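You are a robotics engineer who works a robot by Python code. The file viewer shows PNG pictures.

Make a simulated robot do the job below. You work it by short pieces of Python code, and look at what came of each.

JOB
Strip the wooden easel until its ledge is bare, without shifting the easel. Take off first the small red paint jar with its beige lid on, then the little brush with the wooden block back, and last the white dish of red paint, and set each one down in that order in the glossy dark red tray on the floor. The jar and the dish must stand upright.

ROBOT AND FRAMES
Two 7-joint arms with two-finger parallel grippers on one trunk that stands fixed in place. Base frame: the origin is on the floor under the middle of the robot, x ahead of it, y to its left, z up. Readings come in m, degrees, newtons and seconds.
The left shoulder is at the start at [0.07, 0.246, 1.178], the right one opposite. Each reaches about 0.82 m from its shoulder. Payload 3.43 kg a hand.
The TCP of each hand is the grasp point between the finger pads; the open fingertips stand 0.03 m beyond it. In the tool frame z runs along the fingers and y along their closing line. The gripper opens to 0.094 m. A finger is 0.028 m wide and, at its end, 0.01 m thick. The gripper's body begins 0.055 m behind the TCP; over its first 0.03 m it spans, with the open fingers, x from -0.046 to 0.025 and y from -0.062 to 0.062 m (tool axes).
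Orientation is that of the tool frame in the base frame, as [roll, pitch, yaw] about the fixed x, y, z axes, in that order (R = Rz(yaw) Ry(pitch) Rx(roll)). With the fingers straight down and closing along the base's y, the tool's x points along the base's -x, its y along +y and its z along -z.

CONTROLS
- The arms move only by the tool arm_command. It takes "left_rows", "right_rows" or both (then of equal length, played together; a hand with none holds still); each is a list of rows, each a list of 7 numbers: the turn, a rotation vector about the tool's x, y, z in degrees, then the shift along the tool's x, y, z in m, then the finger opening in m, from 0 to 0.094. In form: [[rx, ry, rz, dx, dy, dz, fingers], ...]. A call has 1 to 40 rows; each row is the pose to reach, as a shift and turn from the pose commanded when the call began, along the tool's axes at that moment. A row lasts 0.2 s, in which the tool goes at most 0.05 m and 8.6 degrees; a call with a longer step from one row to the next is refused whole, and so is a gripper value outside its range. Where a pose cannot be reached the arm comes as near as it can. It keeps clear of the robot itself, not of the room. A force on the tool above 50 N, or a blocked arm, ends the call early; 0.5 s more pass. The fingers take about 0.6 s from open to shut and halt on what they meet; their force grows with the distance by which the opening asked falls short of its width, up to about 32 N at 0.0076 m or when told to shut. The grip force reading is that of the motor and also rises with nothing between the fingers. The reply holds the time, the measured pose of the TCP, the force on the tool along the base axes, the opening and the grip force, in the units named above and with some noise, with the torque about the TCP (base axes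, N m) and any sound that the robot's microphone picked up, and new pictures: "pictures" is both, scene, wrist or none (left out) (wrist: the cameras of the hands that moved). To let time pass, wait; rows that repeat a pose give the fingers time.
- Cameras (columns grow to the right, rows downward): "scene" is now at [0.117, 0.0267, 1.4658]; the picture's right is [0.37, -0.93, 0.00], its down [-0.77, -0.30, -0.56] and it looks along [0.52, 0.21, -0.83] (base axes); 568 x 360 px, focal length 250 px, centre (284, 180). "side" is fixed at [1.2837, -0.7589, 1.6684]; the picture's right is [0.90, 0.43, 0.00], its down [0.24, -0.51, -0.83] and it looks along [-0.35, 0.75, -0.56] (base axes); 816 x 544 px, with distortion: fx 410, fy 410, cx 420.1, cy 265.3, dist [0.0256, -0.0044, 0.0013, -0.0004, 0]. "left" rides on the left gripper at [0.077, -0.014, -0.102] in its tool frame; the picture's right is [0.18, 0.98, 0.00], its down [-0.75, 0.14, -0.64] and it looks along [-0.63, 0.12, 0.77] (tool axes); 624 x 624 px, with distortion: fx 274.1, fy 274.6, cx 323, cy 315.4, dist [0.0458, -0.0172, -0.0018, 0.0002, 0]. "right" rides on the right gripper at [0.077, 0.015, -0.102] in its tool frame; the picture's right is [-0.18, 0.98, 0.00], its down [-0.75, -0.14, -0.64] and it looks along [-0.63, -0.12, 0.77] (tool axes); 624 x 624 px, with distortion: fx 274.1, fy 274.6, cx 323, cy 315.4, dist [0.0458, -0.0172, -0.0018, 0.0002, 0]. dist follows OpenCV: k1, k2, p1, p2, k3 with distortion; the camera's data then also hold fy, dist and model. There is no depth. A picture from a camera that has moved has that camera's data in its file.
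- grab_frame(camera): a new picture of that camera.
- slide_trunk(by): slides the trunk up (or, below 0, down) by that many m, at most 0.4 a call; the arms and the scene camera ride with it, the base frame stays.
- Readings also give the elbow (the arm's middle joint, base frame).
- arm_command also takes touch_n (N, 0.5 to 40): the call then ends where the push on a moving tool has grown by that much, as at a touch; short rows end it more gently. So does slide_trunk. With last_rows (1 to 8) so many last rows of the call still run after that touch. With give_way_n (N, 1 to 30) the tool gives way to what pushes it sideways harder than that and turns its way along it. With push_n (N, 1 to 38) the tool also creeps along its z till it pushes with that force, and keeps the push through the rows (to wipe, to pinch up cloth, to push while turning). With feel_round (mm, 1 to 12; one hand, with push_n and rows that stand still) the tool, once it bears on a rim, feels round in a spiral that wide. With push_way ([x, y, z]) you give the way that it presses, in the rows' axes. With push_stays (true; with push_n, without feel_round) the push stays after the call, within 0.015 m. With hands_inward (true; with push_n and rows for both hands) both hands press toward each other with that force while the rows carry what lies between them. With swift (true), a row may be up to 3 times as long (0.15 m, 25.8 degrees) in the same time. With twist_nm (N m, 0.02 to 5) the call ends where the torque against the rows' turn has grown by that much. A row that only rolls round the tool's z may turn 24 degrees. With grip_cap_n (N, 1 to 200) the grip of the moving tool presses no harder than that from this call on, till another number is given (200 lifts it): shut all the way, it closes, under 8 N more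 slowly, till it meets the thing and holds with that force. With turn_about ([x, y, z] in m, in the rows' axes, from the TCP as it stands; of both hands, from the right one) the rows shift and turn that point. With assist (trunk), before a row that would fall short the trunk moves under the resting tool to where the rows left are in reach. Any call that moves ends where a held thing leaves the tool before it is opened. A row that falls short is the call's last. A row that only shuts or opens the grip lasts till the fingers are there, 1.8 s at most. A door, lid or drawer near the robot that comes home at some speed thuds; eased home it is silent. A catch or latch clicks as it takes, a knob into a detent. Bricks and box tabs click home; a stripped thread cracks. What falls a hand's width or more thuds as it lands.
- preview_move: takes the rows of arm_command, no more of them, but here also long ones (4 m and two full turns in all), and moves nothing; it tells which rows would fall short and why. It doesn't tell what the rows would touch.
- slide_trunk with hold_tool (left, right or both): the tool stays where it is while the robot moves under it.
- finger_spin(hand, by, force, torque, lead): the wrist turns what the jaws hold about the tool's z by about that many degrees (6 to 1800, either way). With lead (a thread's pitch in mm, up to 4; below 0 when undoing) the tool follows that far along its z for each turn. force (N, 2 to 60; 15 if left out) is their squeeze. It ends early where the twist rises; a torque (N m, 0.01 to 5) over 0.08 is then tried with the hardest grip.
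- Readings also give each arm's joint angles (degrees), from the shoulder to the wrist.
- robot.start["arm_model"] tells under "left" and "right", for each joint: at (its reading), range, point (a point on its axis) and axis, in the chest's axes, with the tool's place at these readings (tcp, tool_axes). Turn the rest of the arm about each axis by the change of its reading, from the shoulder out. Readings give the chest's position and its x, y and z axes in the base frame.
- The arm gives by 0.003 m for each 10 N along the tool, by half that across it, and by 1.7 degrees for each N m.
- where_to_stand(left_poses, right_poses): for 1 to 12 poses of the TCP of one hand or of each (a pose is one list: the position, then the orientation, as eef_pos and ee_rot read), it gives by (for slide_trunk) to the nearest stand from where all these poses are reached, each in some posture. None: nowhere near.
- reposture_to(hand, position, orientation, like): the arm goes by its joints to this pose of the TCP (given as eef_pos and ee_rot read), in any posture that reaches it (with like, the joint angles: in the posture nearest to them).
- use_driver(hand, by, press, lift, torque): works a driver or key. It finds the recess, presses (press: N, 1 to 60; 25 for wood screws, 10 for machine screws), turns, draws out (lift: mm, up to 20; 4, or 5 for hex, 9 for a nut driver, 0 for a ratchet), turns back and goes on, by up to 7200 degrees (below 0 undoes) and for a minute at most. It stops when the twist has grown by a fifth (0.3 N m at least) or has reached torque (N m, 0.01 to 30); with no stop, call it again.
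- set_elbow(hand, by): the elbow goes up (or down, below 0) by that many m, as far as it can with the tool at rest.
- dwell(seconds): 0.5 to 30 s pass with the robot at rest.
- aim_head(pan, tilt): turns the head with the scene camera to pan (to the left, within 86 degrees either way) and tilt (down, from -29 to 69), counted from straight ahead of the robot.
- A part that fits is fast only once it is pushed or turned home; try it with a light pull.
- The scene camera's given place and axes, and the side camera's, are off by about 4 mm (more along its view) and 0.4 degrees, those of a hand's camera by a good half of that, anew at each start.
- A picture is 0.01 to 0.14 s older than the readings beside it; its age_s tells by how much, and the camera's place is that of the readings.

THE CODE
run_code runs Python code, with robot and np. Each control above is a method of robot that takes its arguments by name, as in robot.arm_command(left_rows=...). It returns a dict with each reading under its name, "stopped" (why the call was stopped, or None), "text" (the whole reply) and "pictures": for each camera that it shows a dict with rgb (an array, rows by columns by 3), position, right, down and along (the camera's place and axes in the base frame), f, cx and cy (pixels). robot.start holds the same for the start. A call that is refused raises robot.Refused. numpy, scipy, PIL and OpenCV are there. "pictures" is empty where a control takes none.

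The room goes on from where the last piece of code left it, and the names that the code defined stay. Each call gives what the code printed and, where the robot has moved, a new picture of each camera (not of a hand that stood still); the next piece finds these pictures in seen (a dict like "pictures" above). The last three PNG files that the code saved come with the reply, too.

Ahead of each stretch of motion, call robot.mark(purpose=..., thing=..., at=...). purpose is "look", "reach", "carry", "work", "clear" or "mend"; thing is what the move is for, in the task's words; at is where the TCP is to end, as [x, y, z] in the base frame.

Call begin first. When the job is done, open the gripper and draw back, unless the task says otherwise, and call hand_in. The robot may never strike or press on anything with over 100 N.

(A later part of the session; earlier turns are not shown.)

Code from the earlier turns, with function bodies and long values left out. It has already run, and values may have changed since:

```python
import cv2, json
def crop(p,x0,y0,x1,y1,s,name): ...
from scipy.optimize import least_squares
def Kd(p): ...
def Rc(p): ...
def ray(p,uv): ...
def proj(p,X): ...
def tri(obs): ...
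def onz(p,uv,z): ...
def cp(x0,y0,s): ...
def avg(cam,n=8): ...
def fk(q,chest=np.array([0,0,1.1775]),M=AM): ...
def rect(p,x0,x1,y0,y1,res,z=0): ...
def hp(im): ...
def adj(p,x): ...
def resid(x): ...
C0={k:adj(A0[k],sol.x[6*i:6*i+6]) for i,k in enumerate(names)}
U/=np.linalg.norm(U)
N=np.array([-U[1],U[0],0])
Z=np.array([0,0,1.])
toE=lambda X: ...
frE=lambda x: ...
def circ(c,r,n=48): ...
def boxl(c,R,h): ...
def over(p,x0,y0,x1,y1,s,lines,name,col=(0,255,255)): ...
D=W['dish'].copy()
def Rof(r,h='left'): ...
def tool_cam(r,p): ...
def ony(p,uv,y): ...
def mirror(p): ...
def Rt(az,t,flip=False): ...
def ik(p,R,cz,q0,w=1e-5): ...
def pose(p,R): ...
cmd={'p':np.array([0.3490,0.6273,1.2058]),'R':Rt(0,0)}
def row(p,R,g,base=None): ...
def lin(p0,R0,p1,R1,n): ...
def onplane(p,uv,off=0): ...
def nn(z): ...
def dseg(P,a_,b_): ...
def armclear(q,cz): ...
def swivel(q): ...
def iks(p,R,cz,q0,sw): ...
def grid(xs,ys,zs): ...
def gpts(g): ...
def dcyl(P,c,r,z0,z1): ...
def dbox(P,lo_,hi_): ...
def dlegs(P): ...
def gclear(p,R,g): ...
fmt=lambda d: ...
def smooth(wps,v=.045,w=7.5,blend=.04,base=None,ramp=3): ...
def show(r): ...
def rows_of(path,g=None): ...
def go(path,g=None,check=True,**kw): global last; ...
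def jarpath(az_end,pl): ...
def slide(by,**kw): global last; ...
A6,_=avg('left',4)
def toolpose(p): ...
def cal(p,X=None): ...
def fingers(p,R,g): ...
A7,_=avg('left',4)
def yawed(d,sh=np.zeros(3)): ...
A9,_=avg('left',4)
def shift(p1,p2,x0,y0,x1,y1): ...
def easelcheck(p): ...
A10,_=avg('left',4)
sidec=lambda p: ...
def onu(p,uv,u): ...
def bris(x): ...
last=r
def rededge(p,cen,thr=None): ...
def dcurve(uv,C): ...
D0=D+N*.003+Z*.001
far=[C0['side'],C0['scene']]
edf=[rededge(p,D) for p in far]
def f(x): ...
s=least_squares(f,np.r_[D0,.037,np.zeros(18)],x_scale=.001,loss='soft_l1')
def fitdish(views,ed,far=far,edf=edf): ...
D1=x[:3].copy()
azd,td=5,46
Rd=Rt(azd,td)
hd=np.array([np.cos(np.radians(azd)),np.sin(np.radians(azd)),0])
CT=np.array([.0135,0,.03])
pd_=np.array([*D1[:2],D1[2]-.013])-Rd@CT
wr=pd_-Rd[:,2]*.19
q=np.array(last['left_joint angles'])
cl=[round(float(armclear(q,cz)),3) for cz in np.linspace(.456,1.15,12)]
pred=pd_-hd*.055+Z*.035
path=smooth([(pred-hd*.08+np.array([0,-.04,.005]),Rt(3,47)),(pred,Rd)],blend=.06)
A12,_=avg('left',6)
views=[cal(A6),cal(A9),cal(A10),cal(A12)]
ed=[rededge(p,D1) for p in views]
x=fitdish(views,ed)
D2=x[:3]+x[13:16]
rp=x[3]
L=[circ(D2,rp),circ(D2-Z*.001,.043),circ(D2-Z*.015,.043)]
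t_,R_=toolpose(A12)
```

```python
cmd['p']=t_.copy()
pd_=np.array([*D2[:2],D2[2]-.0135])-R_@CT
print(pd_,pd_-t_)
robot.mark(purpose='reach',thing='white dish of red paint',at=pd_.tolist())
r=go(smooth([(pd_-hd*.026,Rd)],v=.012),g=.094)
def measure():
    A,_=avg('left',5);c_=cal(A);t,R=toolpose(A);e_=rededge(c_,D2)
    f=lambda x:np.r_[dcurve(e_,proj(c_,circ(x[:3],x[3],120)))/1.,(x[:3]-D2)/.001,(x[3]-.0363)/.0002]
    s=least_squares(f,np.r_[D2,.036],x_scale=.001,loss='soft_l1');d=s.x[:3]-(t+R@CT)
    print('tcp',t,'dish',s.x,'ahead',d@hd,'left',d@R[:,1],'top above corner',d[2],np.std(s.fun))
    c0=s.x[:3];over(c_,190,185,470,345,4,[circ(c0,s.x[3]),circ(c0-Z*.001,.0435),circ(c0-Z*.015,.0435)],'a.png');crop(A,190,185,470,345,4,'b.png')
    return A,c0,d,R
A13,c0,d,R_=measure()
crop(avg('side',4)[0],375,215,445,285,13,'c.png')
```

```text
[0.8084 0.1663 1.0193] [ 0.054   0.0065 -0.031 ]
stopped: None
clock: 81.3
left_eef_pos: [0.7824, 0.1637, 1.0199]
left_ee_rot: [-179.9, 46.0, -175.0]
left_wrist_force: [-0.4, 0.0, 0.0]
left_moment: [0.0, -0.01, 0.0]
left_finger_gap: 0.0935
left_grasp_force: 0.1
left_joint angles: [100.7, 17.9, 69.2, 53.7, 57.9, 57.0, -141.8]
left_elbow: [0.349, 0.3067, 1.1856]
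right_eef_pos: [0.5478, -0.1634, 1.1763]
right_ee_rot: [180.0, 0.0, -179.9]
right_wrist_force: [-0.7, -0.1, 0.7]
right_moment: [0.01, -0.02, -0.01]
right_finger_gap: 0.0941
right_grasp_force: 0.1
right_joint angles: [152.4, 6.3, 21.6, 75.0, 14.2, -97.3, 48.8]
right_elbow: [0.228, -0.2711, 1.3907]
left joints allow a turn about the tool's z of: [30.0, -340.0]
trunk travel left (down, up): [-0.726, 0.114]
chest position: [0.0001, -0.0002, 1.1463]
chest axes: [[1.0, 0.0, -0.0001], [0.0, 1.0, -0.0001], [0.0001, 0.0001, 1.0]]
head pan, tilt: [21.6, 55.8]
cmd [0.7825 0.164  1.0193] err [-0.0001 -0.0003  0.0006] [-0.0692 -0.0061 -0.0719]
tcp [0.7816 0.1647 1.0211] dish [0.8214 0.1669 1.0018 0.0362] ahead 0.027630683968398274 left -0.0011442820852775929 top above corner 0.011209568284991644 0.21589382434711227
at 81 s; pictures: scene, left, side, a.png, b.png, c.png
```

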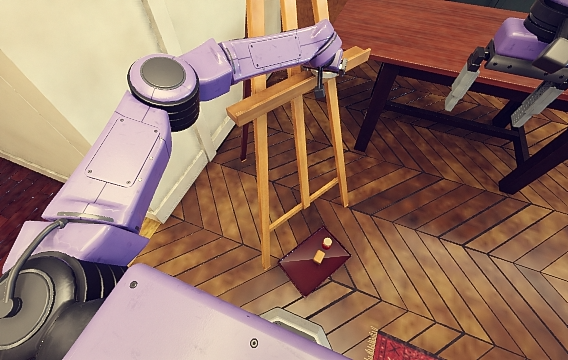

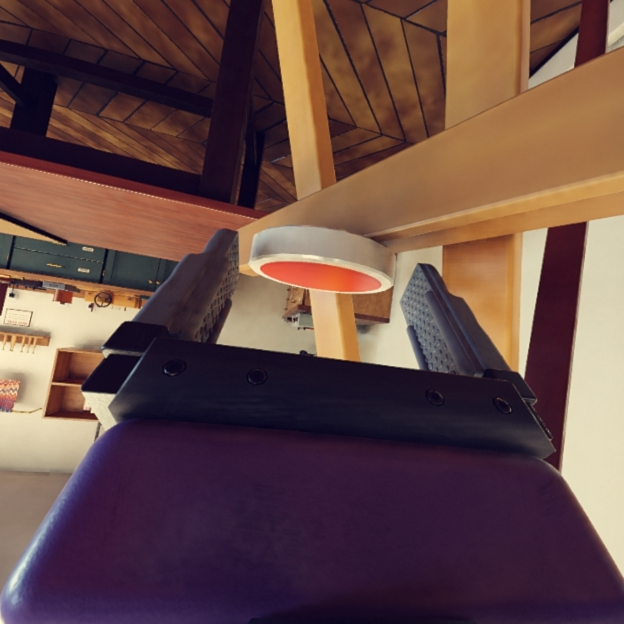

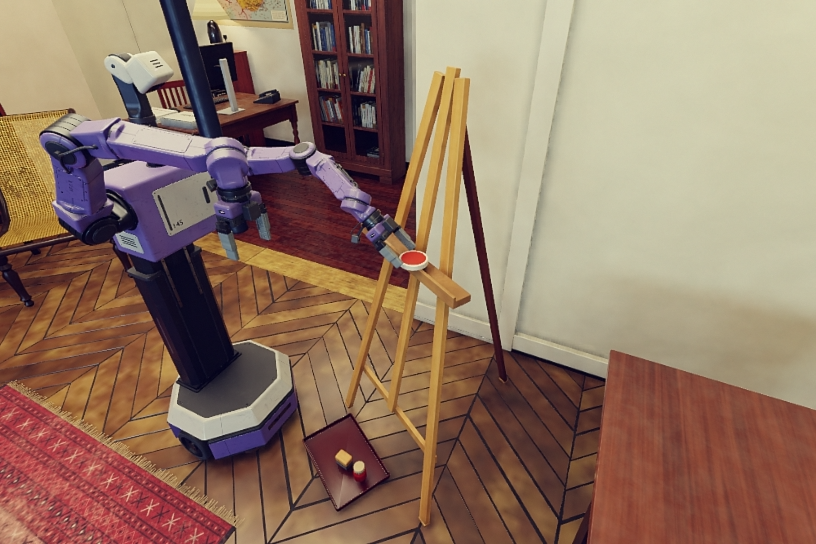

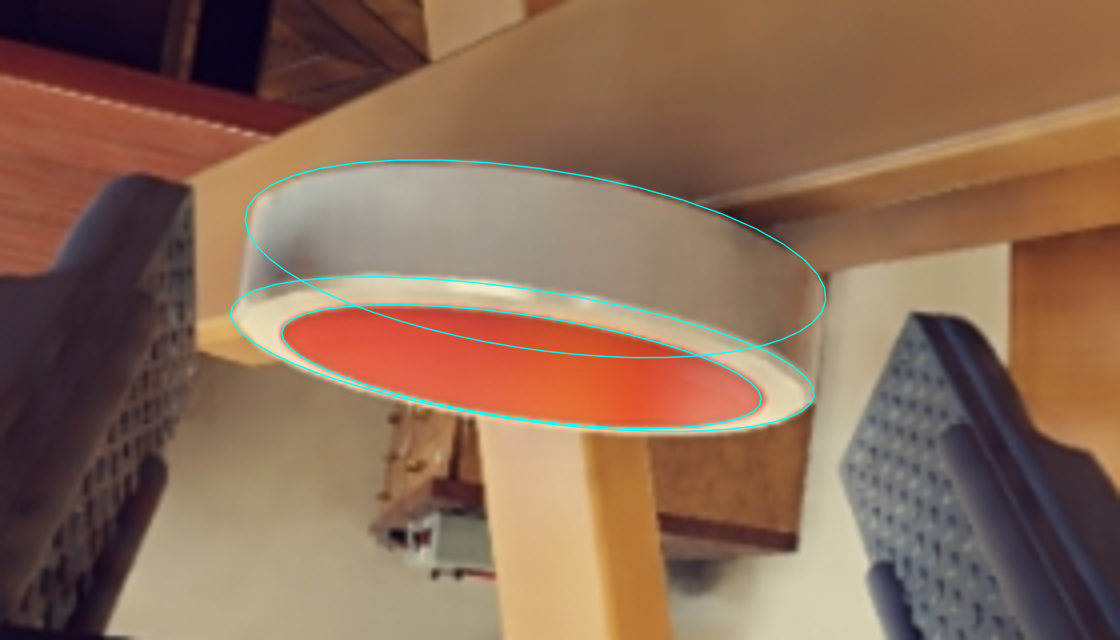

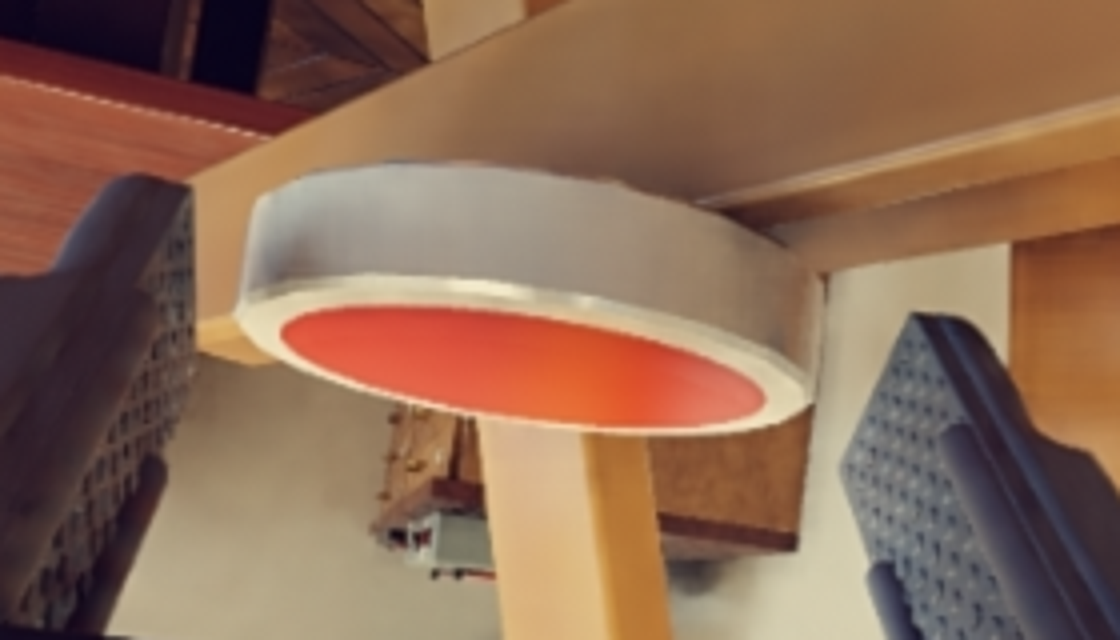

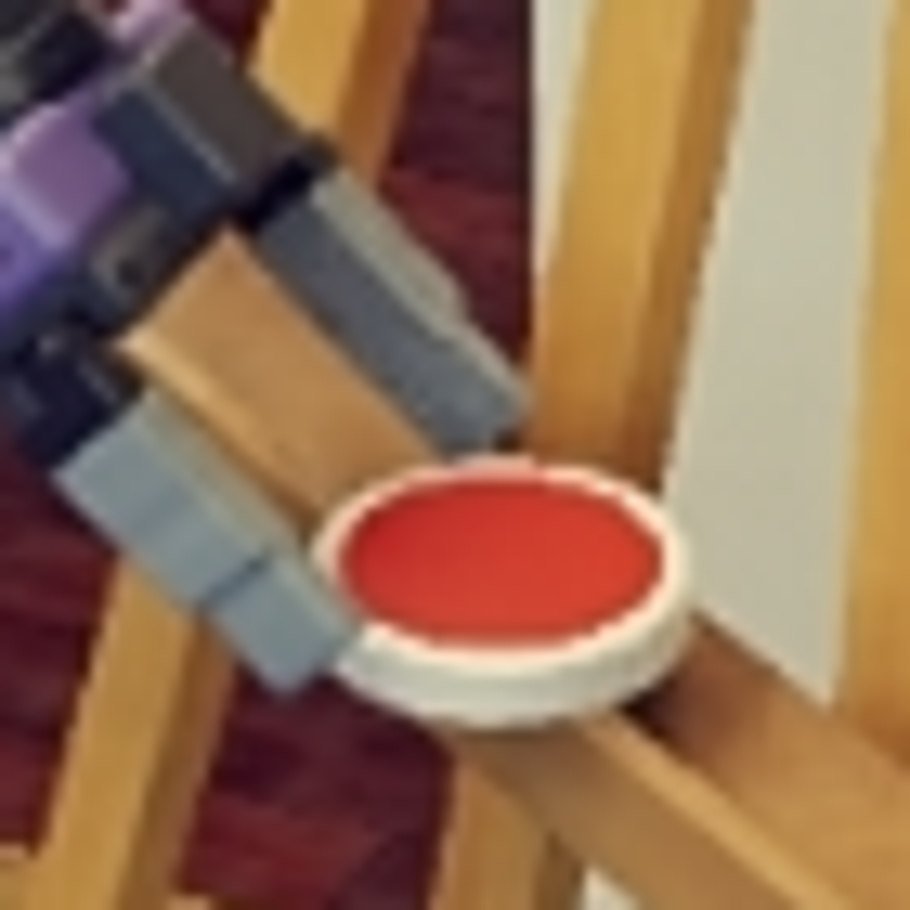

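```python
tgt=cmd['p']+hd*(d@hd+.001)+Rd[:,1]*(d@R_[:,1])+Z*(d[2]-.013)
robot.mark(purpose='reach',thing='white dish of red paint',at=tgt.tolist())
r=go(smooth([(tgt-hd*.018,Rd),(tgt,Rd)],v=.006,blend=.004),g=.094)
A14,c0,d,R_=measure()
S14=avg('side',4)[0];crop(S14,375,215,445,285,13,'c.png')
```

```text
stopped: None
clock: 83.0
left_eef_pos: [0.8111, 0.1647, 1.0184]
left_ee_rot: [-179.7, 45.9, -175.0]
left_wrist_force: [-0.7, -0.2, -1.0]
left_moment: [0.0, 0.0, 0.01]
left_finger_gap: 0.0935
left_grasp_force: 0.0
left_joint angles: [96.4, 10.1, 72.1, 36.6, 63.8, 55.0, -152.2]
left_elbow: [0.3585, 0.27, 1.1689]
right_eef_pos: [0.5478, -0.1634, 1.1763]
right_ee_rot: [180.0, 0.0, -179.9]
right_wrist_force: [0.5, -0.3, -0.7]
right_moment: [0.02, 0.02, 0.02]
right_finger_gap: 0.0941
right_grasp_force: 0.1
right_joint angles: [152.4, 6.3, 21.6, 75.0, 14.2, -97.3, 48.8]
right_elbow: [0.228, -0.2711, 1.3907]
left joints allow a turn about the tool's z of: [20.0, -340.0]
trunk travel left (down, up): [-0.726, 0.114]
chest position: [0.0002, -0.0002, 1.1463]
chest axes: [[1.0, 0.0, -0.0002], [0.0, 1.0, -0.0001], [0.0002, 0.0001, 1.0]]
head pan, tilt: [21.6, 55.8]
cmd [0.8111 0.1653 1.0176] err [-0.     -0.0006  0.0008] [-0.2165  0.0814 -0.2156]
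tcp [0.8098 0.1671 1.0187] dish [0.8224 0.1676 1.002  0.0361] ahead 0.00044951720655724746 left -0.0004951432091532993 top above corner 0.013837171876991183 0.39834293658597003
at 83 s; pictures: scene, left, side, a.png, b.png, c.png
```

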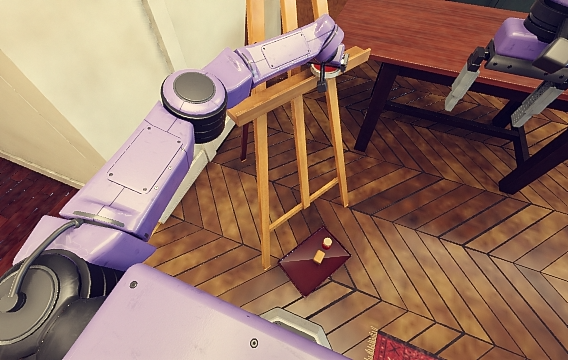

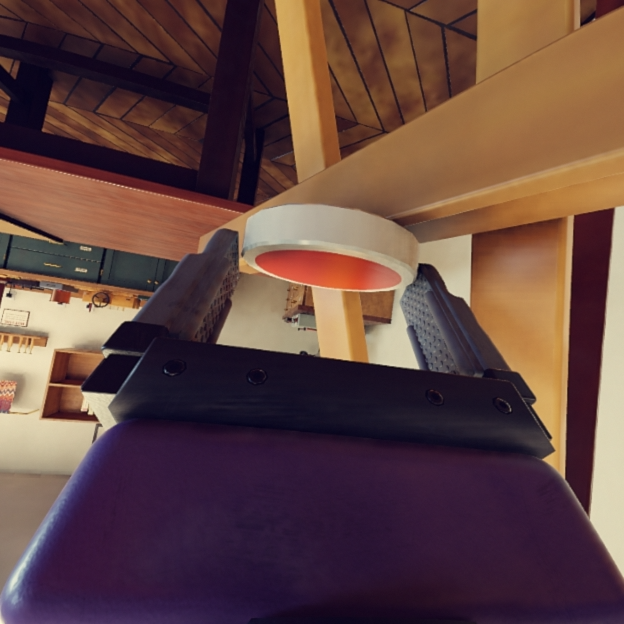

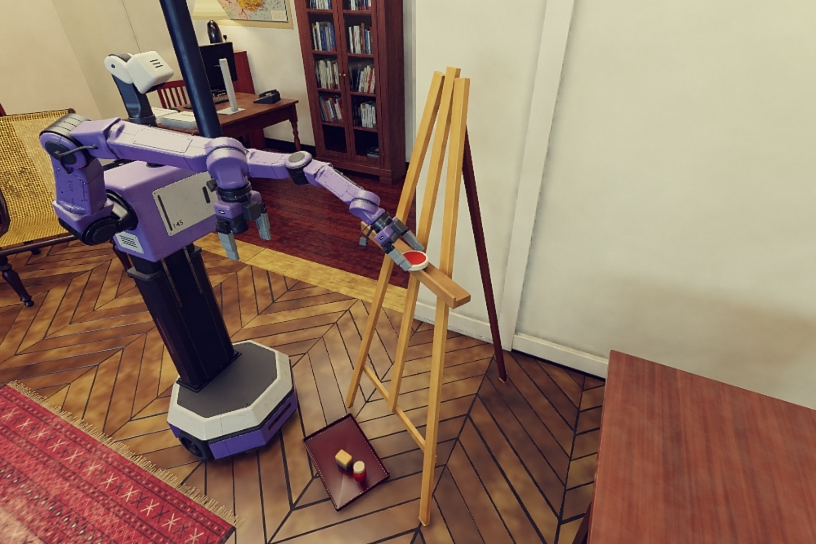

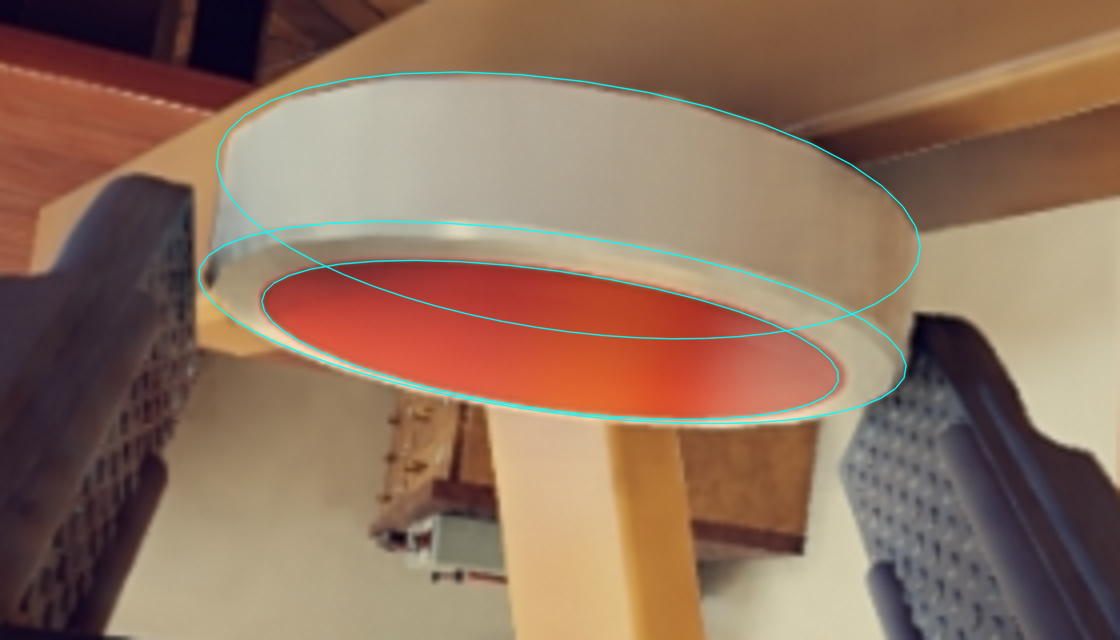

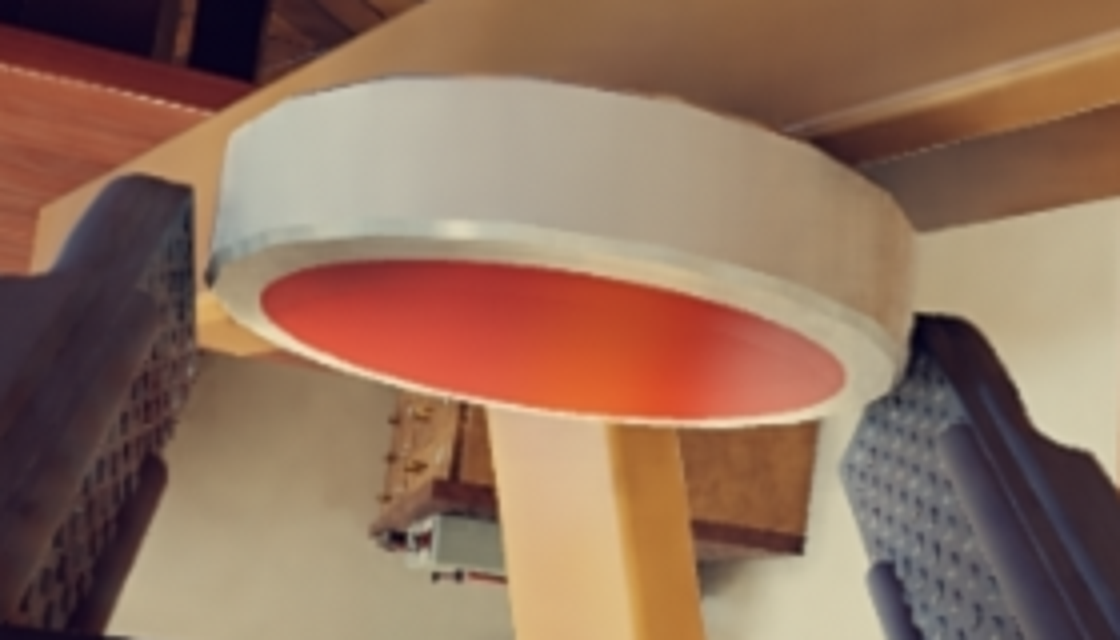

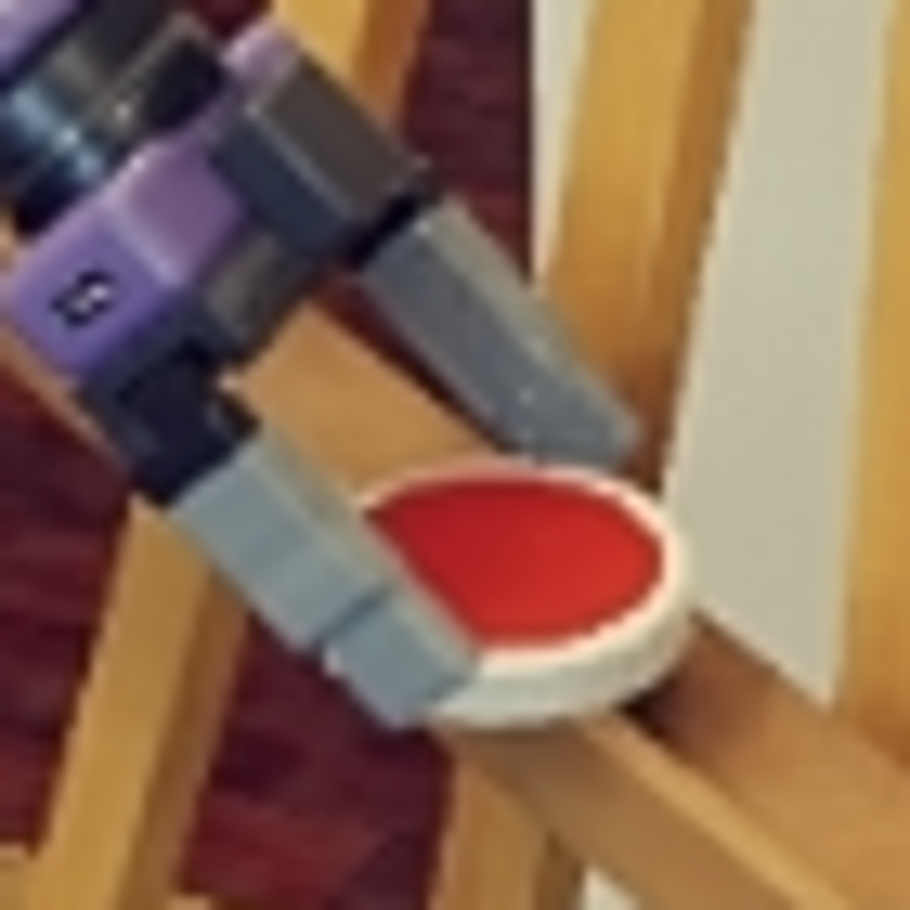

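```python
robot.mark(purpose='reach',thing='white dish of red paint',at=cmd['p'].tolist())
r=go([(cmd['p'],Rd)],g=0,grip_cap_n=16)
A15,c0,d,R_=measure()
S15=avg('side',4)[0];crop(S15,375,215,445,285,13,'c.png')
```

```text
stopped: None
clock: 84.0
left_eef_pos: [0.8116, 0.1646, 1.0184]
left_ee_rot: [-179.7, 45.9, -175.0]
left_wrist_force: [0.1, -0.6, 0.1]
left_mean force: [-0.28, -0.02, 0.02]
left_moment: [-0.04, 0.03, 0.0]
left_finger_gap: 0.0892
left_grasp_force: 15.5
left_joint angles: [96.4, 10.0, 72.1, 36.4, 63.9, 54.9, -152.4]
left_elbow: [0.3585, 0.27, 1.1689]
right_eef_pos: [0.5481, -0.1634, 1.1761]
right_ee_rot: [180.0, 0.0, -179.9]
right_wrist_force: [0.7, -0.1, -0.6]
right_mean force: [-0.21, -0.01, 0.23]
right_moment: [-0.01, -0.04, 0.0]
right_finger_gap: 0.0941
right_grasp_force: 0.1
right_joint angles: [152.4, 6.3, 21.6, 75.0, 14.2, -97.3, 48.8]
right_elbow: [0.2276, -0.2673, 1.3927]
left joints allow a turn about the tool's z of: [20.0, -340.0]
trunk travel left (down, up): [-0.726, 0.114]
chest position: [0.0005, -0.0003, 1.1463]
chest axes: [[1.0, 0.0, -0.0005], [0.0, 1.0, 0.0], [0.0005, 0.0, 1.0]]
head pan, tilt: [21.6, 55.8]
cmd [0.8111 0.1653 1.0176] err [ 0.0005 -0.0007  0.0008] [-0.2165  0.0814 -0.2156]
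tcp [0.8103 0.1671 1.0187] dish [0.8227 0.1675 1.002  0.0361] ahead 0.0002578345026116746 left -0.0005695414209490094 top above corner 0.01385602822626908 0.4559082917097951
at 84 s; pictures: scene, left, side, a.png, b.png, c.png
```

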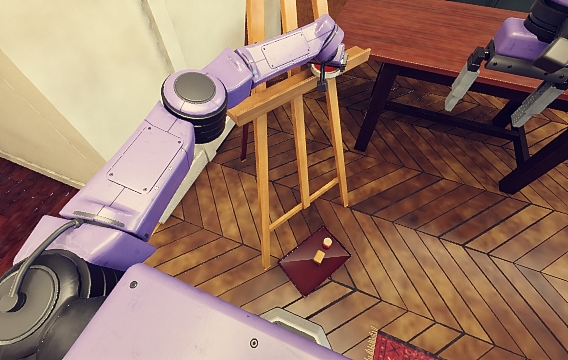

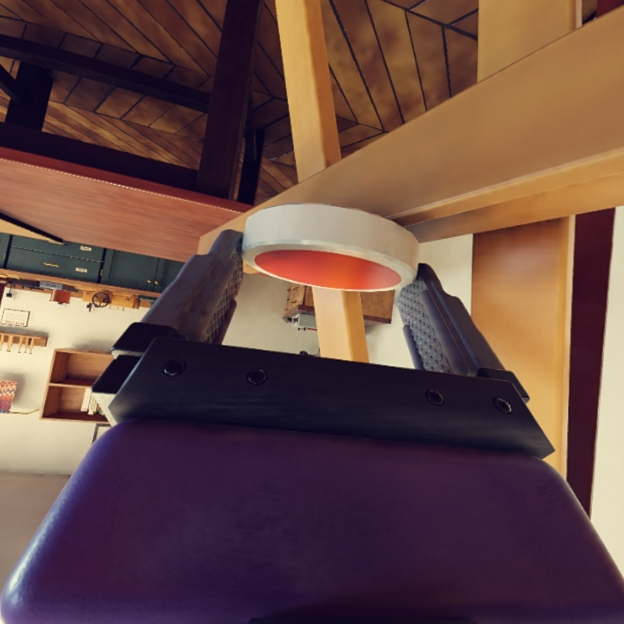

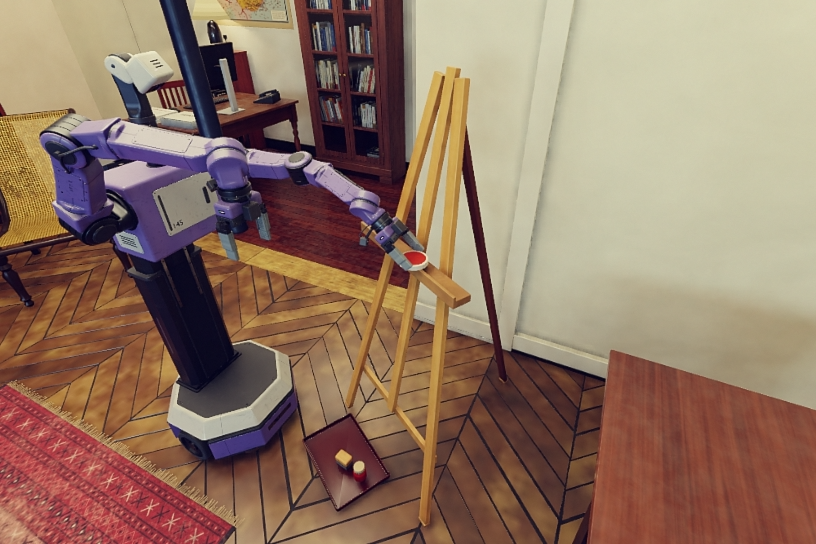

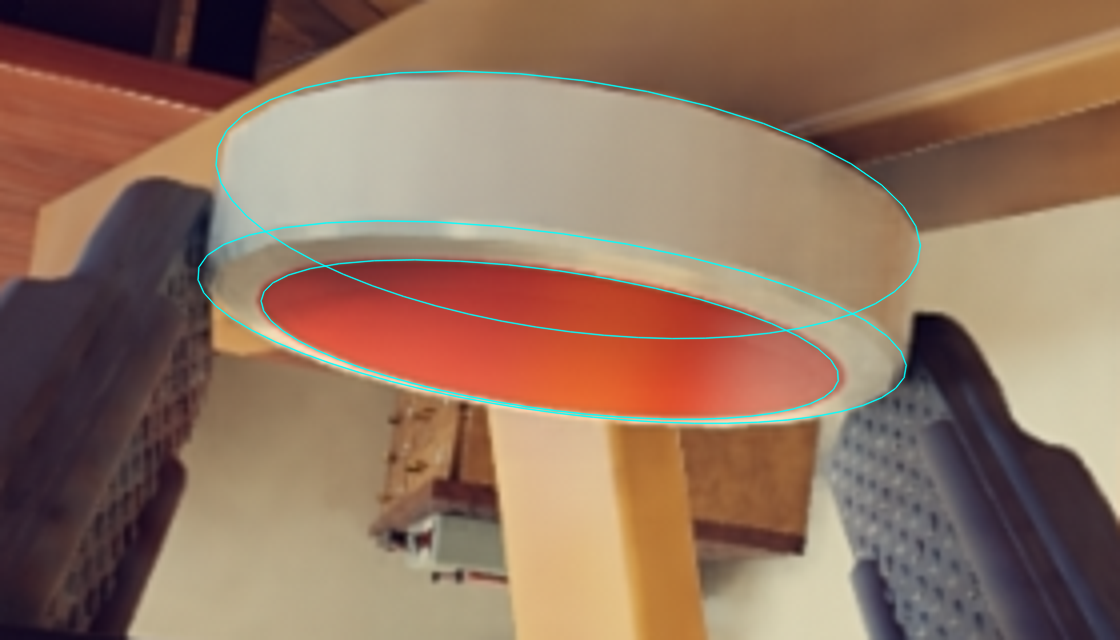

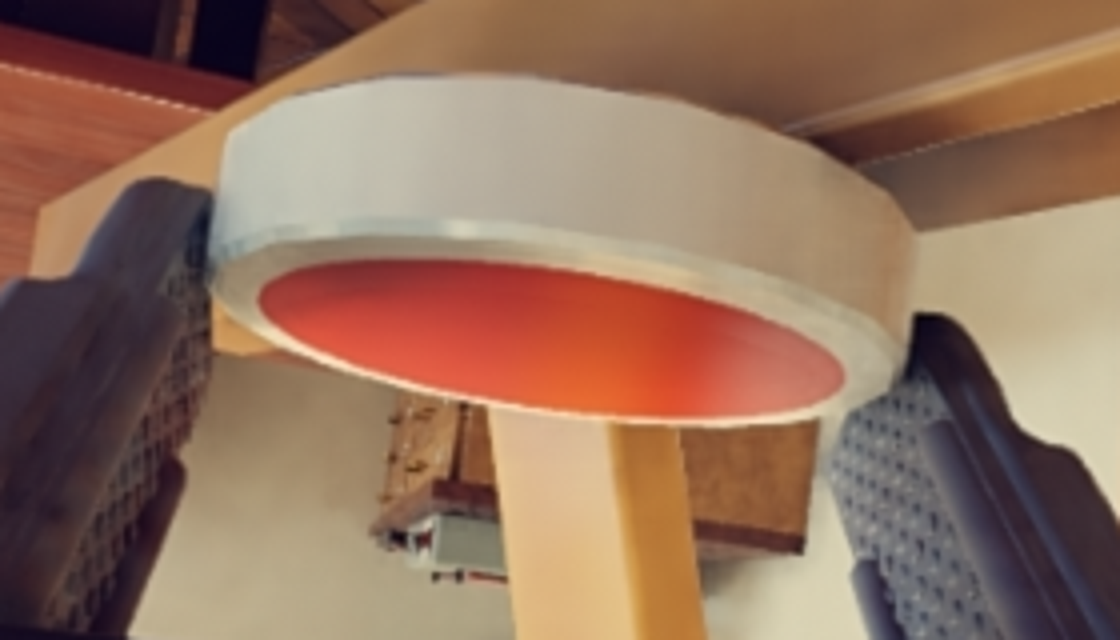

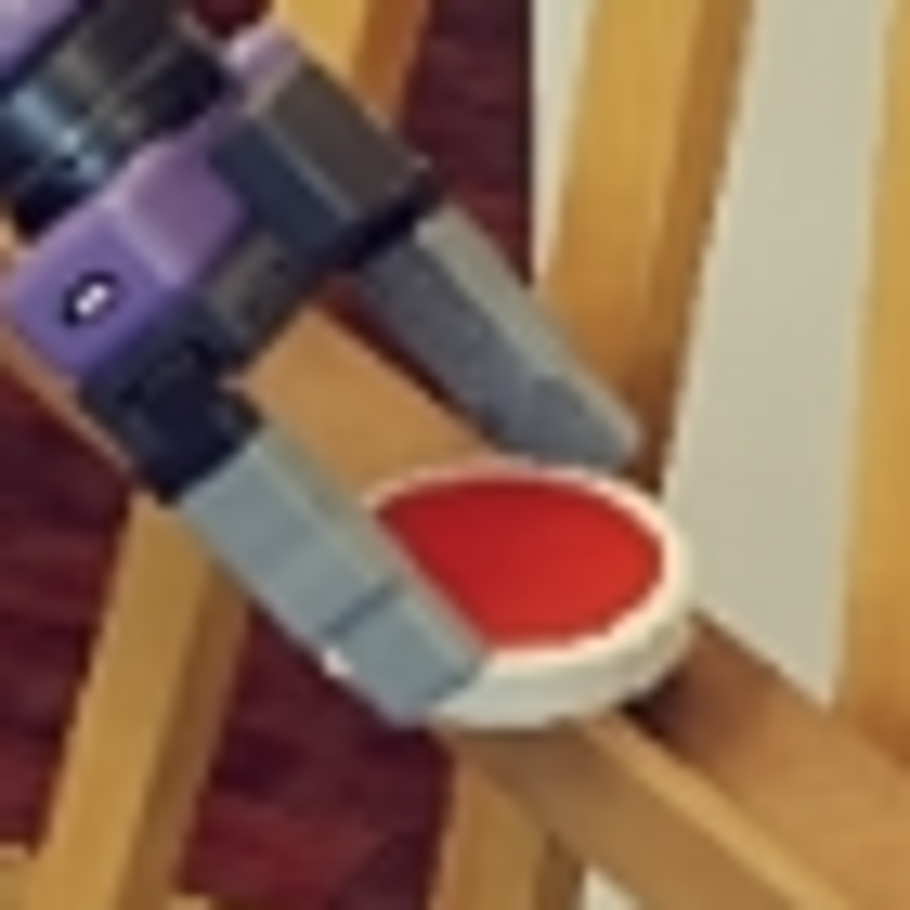

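```python
db=Rd.T@(np.array([*(c0+hd*.003)[:2],c0[2]-.016])-toolpose(A15)[0]);print(db)
Rp=Rt(-10,td);pld=frE([.09,-.255,.003])-Rp@db;print(pld)
robot.mark(purpose='carry',thing='white dish of red paint',at=pld.tolist())
r=go(smooth([(cmd['p']+Z*.022-hd*.003,Rd)],v=.009),g=0)
A16,_=avg('left',4);crop(A16,190,185,470,345,4,'b.png')
```

```text
[ 0.0128 -0.0007  0.0338]
[0.4767 0.0641 0.0357]
stopped: None
clock: 85.5
left_eef_pos: [0.8085, 0.1665, 1.0417]
left_ee_rot: [-179.8, 45.9, -175.0]
left_wrist_force: [0.1, 0.3, -2.8]
left_moment: [0.01, 0.04, 0.0]
left_finger_gap: 0.0892
left_grasp_force: 16.1
left_joint angles: [99.0, 11.0, 72.1, 38.3, 64.3, 57.3, -153.4]
left_elbow: [0.3563, 0.2741, 1.1832]
right_eef_pos: [0.5484, -0.1633, 1.176]
right_ee_rot: [180.0, 0.0, -179.9]
right_wrist_force: [-0.8, 0.0, -0.7]
right_moment: [0.02, -0.04, 0.0]
right_finger_gap: 0.0941
right_grasp_force: 0.1
right_joint angles: [152.4, 6.3, 21.6, 75.0, 14.2, -97.3, 48.8]
right_elbow: [0.2276, -0.2673, 1.3927]
left joints allow a turn about the tool's z of: [20.0, -340.0]
trunk travel left (down, up): [-0.726, 0.114]
chest position: [0.0007, -0.0001, 1.1463]
chest axes: [[1.0, 0.0, -0.0007], [0.0, 1.0, -0.0002], [0.0007, 0.0002, 1.0]]
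head pan, tilt: [21.6, 55.8]
cmd [0.8081 0.1651 1.0396] err [0.0004 0.0014 0.0021] [-0.1472  0.0875 -0.1437]
at 86 s; pictures: scene, left, side, b.png
```

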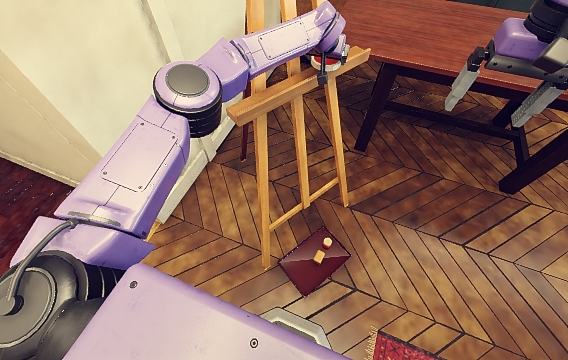

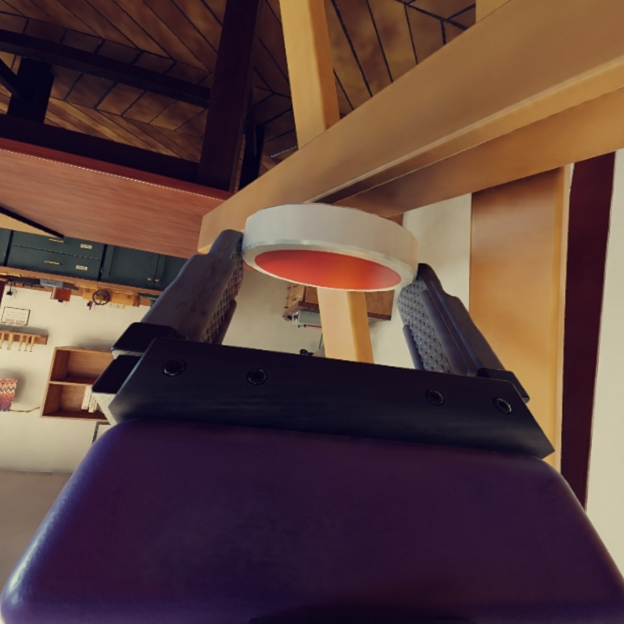

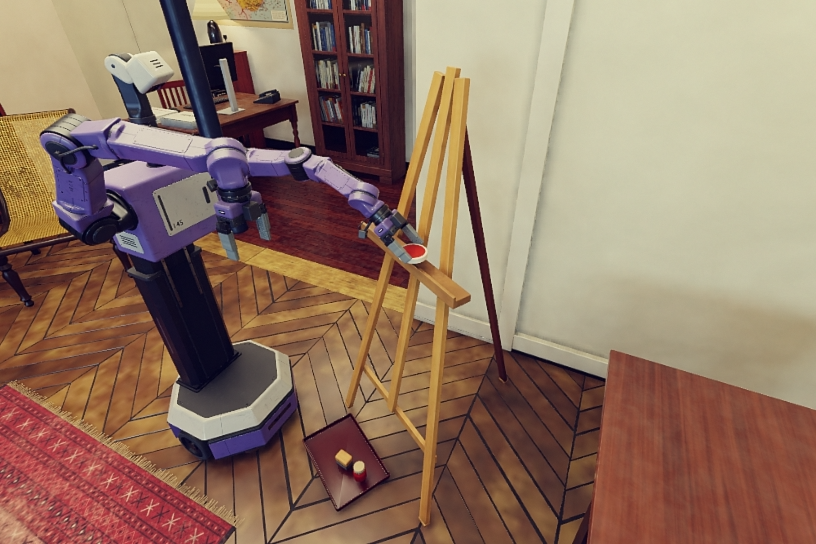

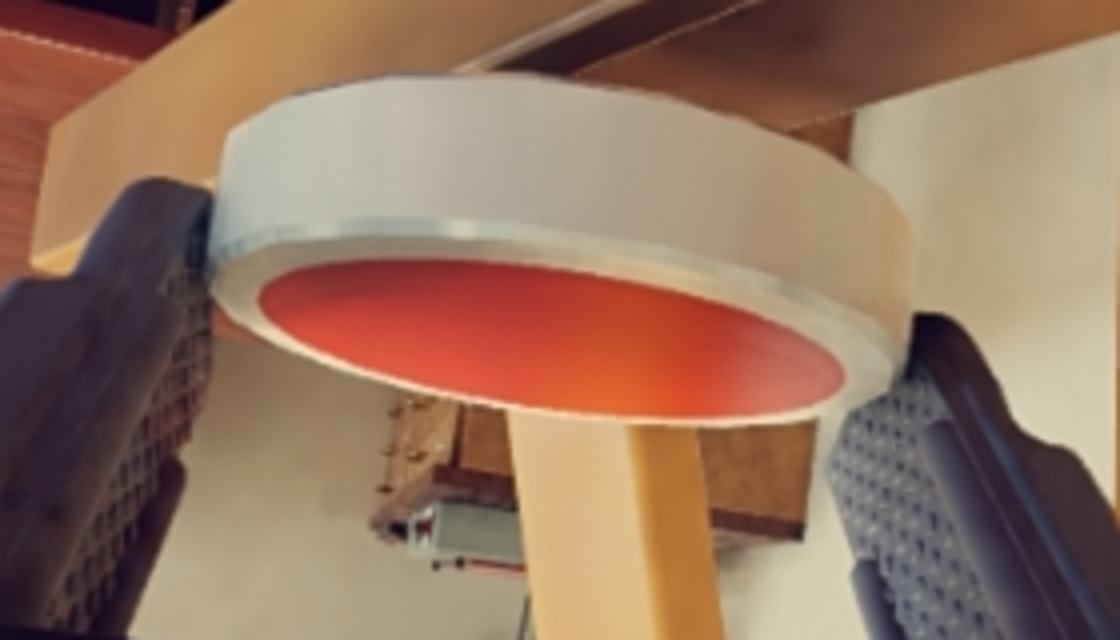

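```python
Rp=Rt(-5,td);pld=frE([.103,-.228,.003])-Rp@db;print(pld,pld-Rp[:,2]*.19)
tgt=pld+Z*(.67+.035)
path=smooth([(cmd['p']-N*.14-U*.09+Z*.012,Rt(1,td)),(tgt,Rp)],v=.035,blend=.07,ramp=4)
for p,R in path: print(toE(p+R@db),fmt(gclear(p,R,.09)))
robot.mark(purpose='carry',thing='white dish of red paint',at=pld.tolist())
r=go(path,g=0)
q=np.array(r['left_joint angles']);print(swivel(q))
print([round(float(armclear(q,cz)),3) for cz in np.linspace(1.146,.476,9)])
```

```text
[0.5012 0.0797 0.0357] [0.3651 0.0916 0.1677]
[ 0.3205 -0.0054  1.0075] jar=0.113 ledge=0.037 legs=0.027 brush=0.016 dish=0.009 zmin=1.009
[ 0.3116 -0.0195  1.0087] jar=0.112 ledge=0.030 legs=0.038 brush=0.013 dish=0.010 zmin=1.010
[ 0.2982 -0.0406  1.0105] jar=0.110 ledge=0.029 legs=0.058 brush=0.007 dish=0.016 zmin=1.012
[ 0.2803 -0.0687  1.0128] jar=0.113 ledge=0.037 legs=0.086 brush=0.025 dish=0.036 zmin=1.015
[ 0.2622 -0.0967  1.0138] jar=0.120 ledge=0.058 legs=0.114 brush=0.050 dish=0.058 zmin=1.016
[ 0.2432 -0.1228  1.006 ] jar=0.129 ledge=0.076 legs=0.139 brush=0.072 dish=0.079 zmin=1.008
[ 0.2253 -0.1433  0.987 ] jar=0.137 ledge=0.087 legs=0.158 brush=0.091 dish=0.101 zmin=0.989
[ 0.2105 -0.1559  0.96  ] jar=0.139 ledge=0.096 legs=0.168 brush=0.105 dish=0.119 zmin=0.962
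[ 0.1978 -0.1645  0.9304] jar=0.141 ledge=0.104 legs=0.169 brush=0.117 dish=0.137 zmin=0.932
[ 0.1852 -0.173   0.9008] jar=0.144 ledge=0.114 legs=0.170 brush=0.135 dish=0.160 zmin=0.903
[ 0.1726 -0.1814  0.8711] jar=0.151 ledge=0.127 legs=0.171 brush=0.158 dish=0.186 zmin=0.873
[ 0.1599 -0.1899  0.8415] jar=0.161 ledge=0.145 legs=0.173 brush=0.184 dish=0.214 zmin=0.843
[ 0.1473 -0.1984  0.8118] jar=0.177 ledge=0.159 legs=0.175 brush=0.211 dish=0.243 zmin=0.814
[ 0.1346 -0.2068  0.7821] jar=0.196 ledge=0.177 legs=0.177 brush=0.239 dish=0.271 zmin=0.784
[ 0.122  -0.2153  0.7525] jar=0.219 ledge=0.196 legs=0.179 brush=0.266 dish=0.296 zmin=0.754
[ 0.1125 -0.2216  0.7302] jar=0.236 ledge=0.211 legs=0.181 brush=0.286 dish=0.316 zmin=0.732
[ 0.1062 -0.2259  0.7154] jar=0.249 ledge=0.221 legs=0.182 brush=0.299 dish=0.329 zmin=0.717
[ 0.103 -0.228  0.708] jar=0.255 ledge=0.226 legs=0.183 brush=0.306 dish=0.336 zmin=0.710
stopped: None
clock: 89.7
left_eef_pos: [0.5012, 0.0807, 0.7446]
left_ee_rot: [-179.8, 45.9, 175.2]
left_wrist_force: [1.0, 0.7, -3.0]
left_moment: [-0.01, 0.04, 0.01]
left_finger_gap: 0.0892
left_grasp_force: 15.6
left_joint angles: [83.7, 24.6, 49.4, 105.2, -5.6, 71.5, -81.8]
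left_elbow: [0.3391, 0.3463, 1.096]
right_eef_pos: [0.5482, -0.1634, 1.1761]
right_ee_rot: [180.0, 0.0, -179.9]
right_wrist_force: [-0.8, -0.6, -0.2]
right_moment: [-0.01, -0.01, -0.02]
right_finger_gap: 0.0941
right_grasp_force: 0.0
right_joint angles: [152.4, 6.2, 21.4, 75.0, 14.5, -97.4, 48.6]
right_elbow: [0.2275, -0.2678, 1.3888]
left joints allow a turn about the tool's z of: [140.0, -330.0]
trunk travel left (down, up): [-0.726, 0.114]
chest position: [0.0005, -0.0002, 1.1458]
chest axes: [[1.0, 0.0, -0.0005], [0.0, 1.0, -0.0001], [0.0005, 0.0001, 1.0]]
head pan, tilt: [21.6, 55.8]
cmd [0.5012 0.0797 0.7407] err [-0.      0.001   0.0039] [-0.13    0.1115  0.0563]
68.65537212957102
[0.139, 0.124, 0.128, 0.156, 0.145, 0.13, 0.114, 0.092, 0.07]
at 90 s; pictures: scene, left, side
```

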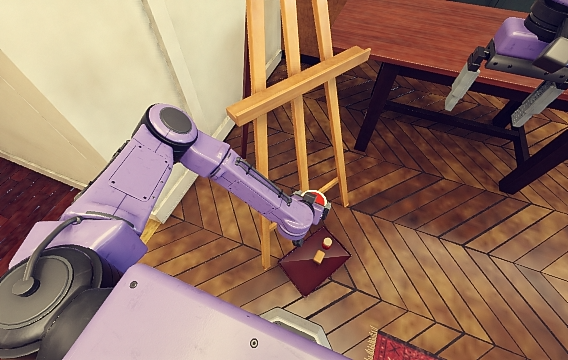

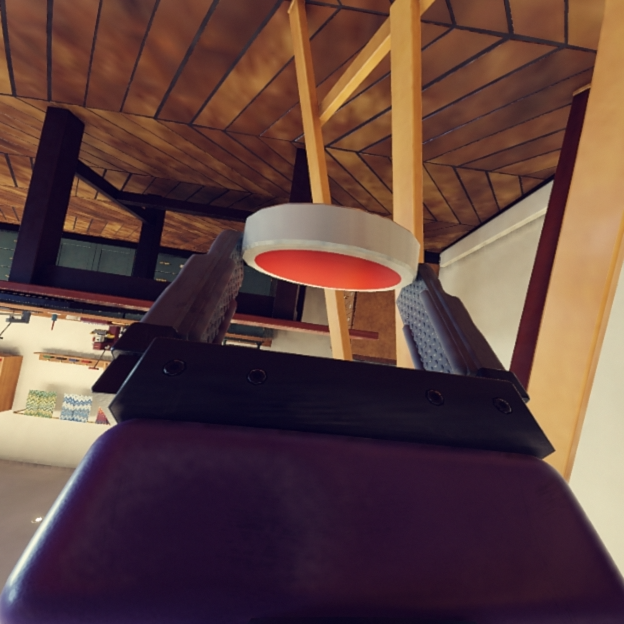

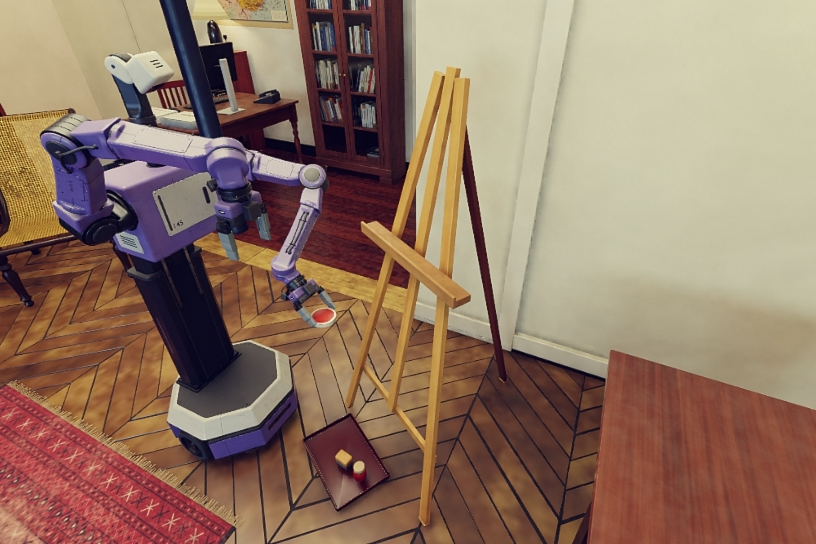

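```python
robot.mark(purpose='carry',thing='white dish of red paint',at=pld.tolist())
r=slide(-.675)
A17,_=avg('left',4);crop(A17,190,185,470,345,4,'b.png')
crop(avg('side',4)[0],270,380,395,515,7,'c.png')
```

```text
stopped: None
clock: 99.0
left_eef_pos: [0.5007, 0.0803, 0.0697]
left_ee_rot: [-179.8, 45.9, 175.2]
left_wrist_force: [-0.1, 0.2, -2.3]
left_moment: [0.01, 0.04, 0.01]
left_finger_gap: 0.0892
left_grasp_force: 15.3
left_joint angles: [83.9, 24.3, 49.2, 105.2, -5.5, 71.5, -81.6]
left_elbow: [0.3389, 0.3457, 0.424]
right_eef_pos: [0.548, -0.1648, 0.5014]
right_ee_rot: [180.0, 0.0, -180.0]
right_wrist_force: [0.3, -0.9, -0.1]
right_moment: [-0.02, -0.01, 0.02]
right_finger_gap: 0.0941
right_grasp_force: 0.1
right_joint angles: [152.4, 6.3, 21.6, 74.7, 14.4, -97.7, 48.9]
right_elbow: [0.2253, -0.265, 0.7133]
trunk travel left (down, up): [-0.051, 0.789]
chest position: [0.0009, 0.0005, 0.4712]
chest axes: [[1.0, 0.0, -0.0006], [0.0, 1.0, -0.0001], [0.0006, 0.0001, 1.0]]
head pan, tilt: [21.6, 55.8]
cmd [0.5012 0.0797 0.0657]
at 99 s; pictures: scene, right, left, side, b.png, c.png
```

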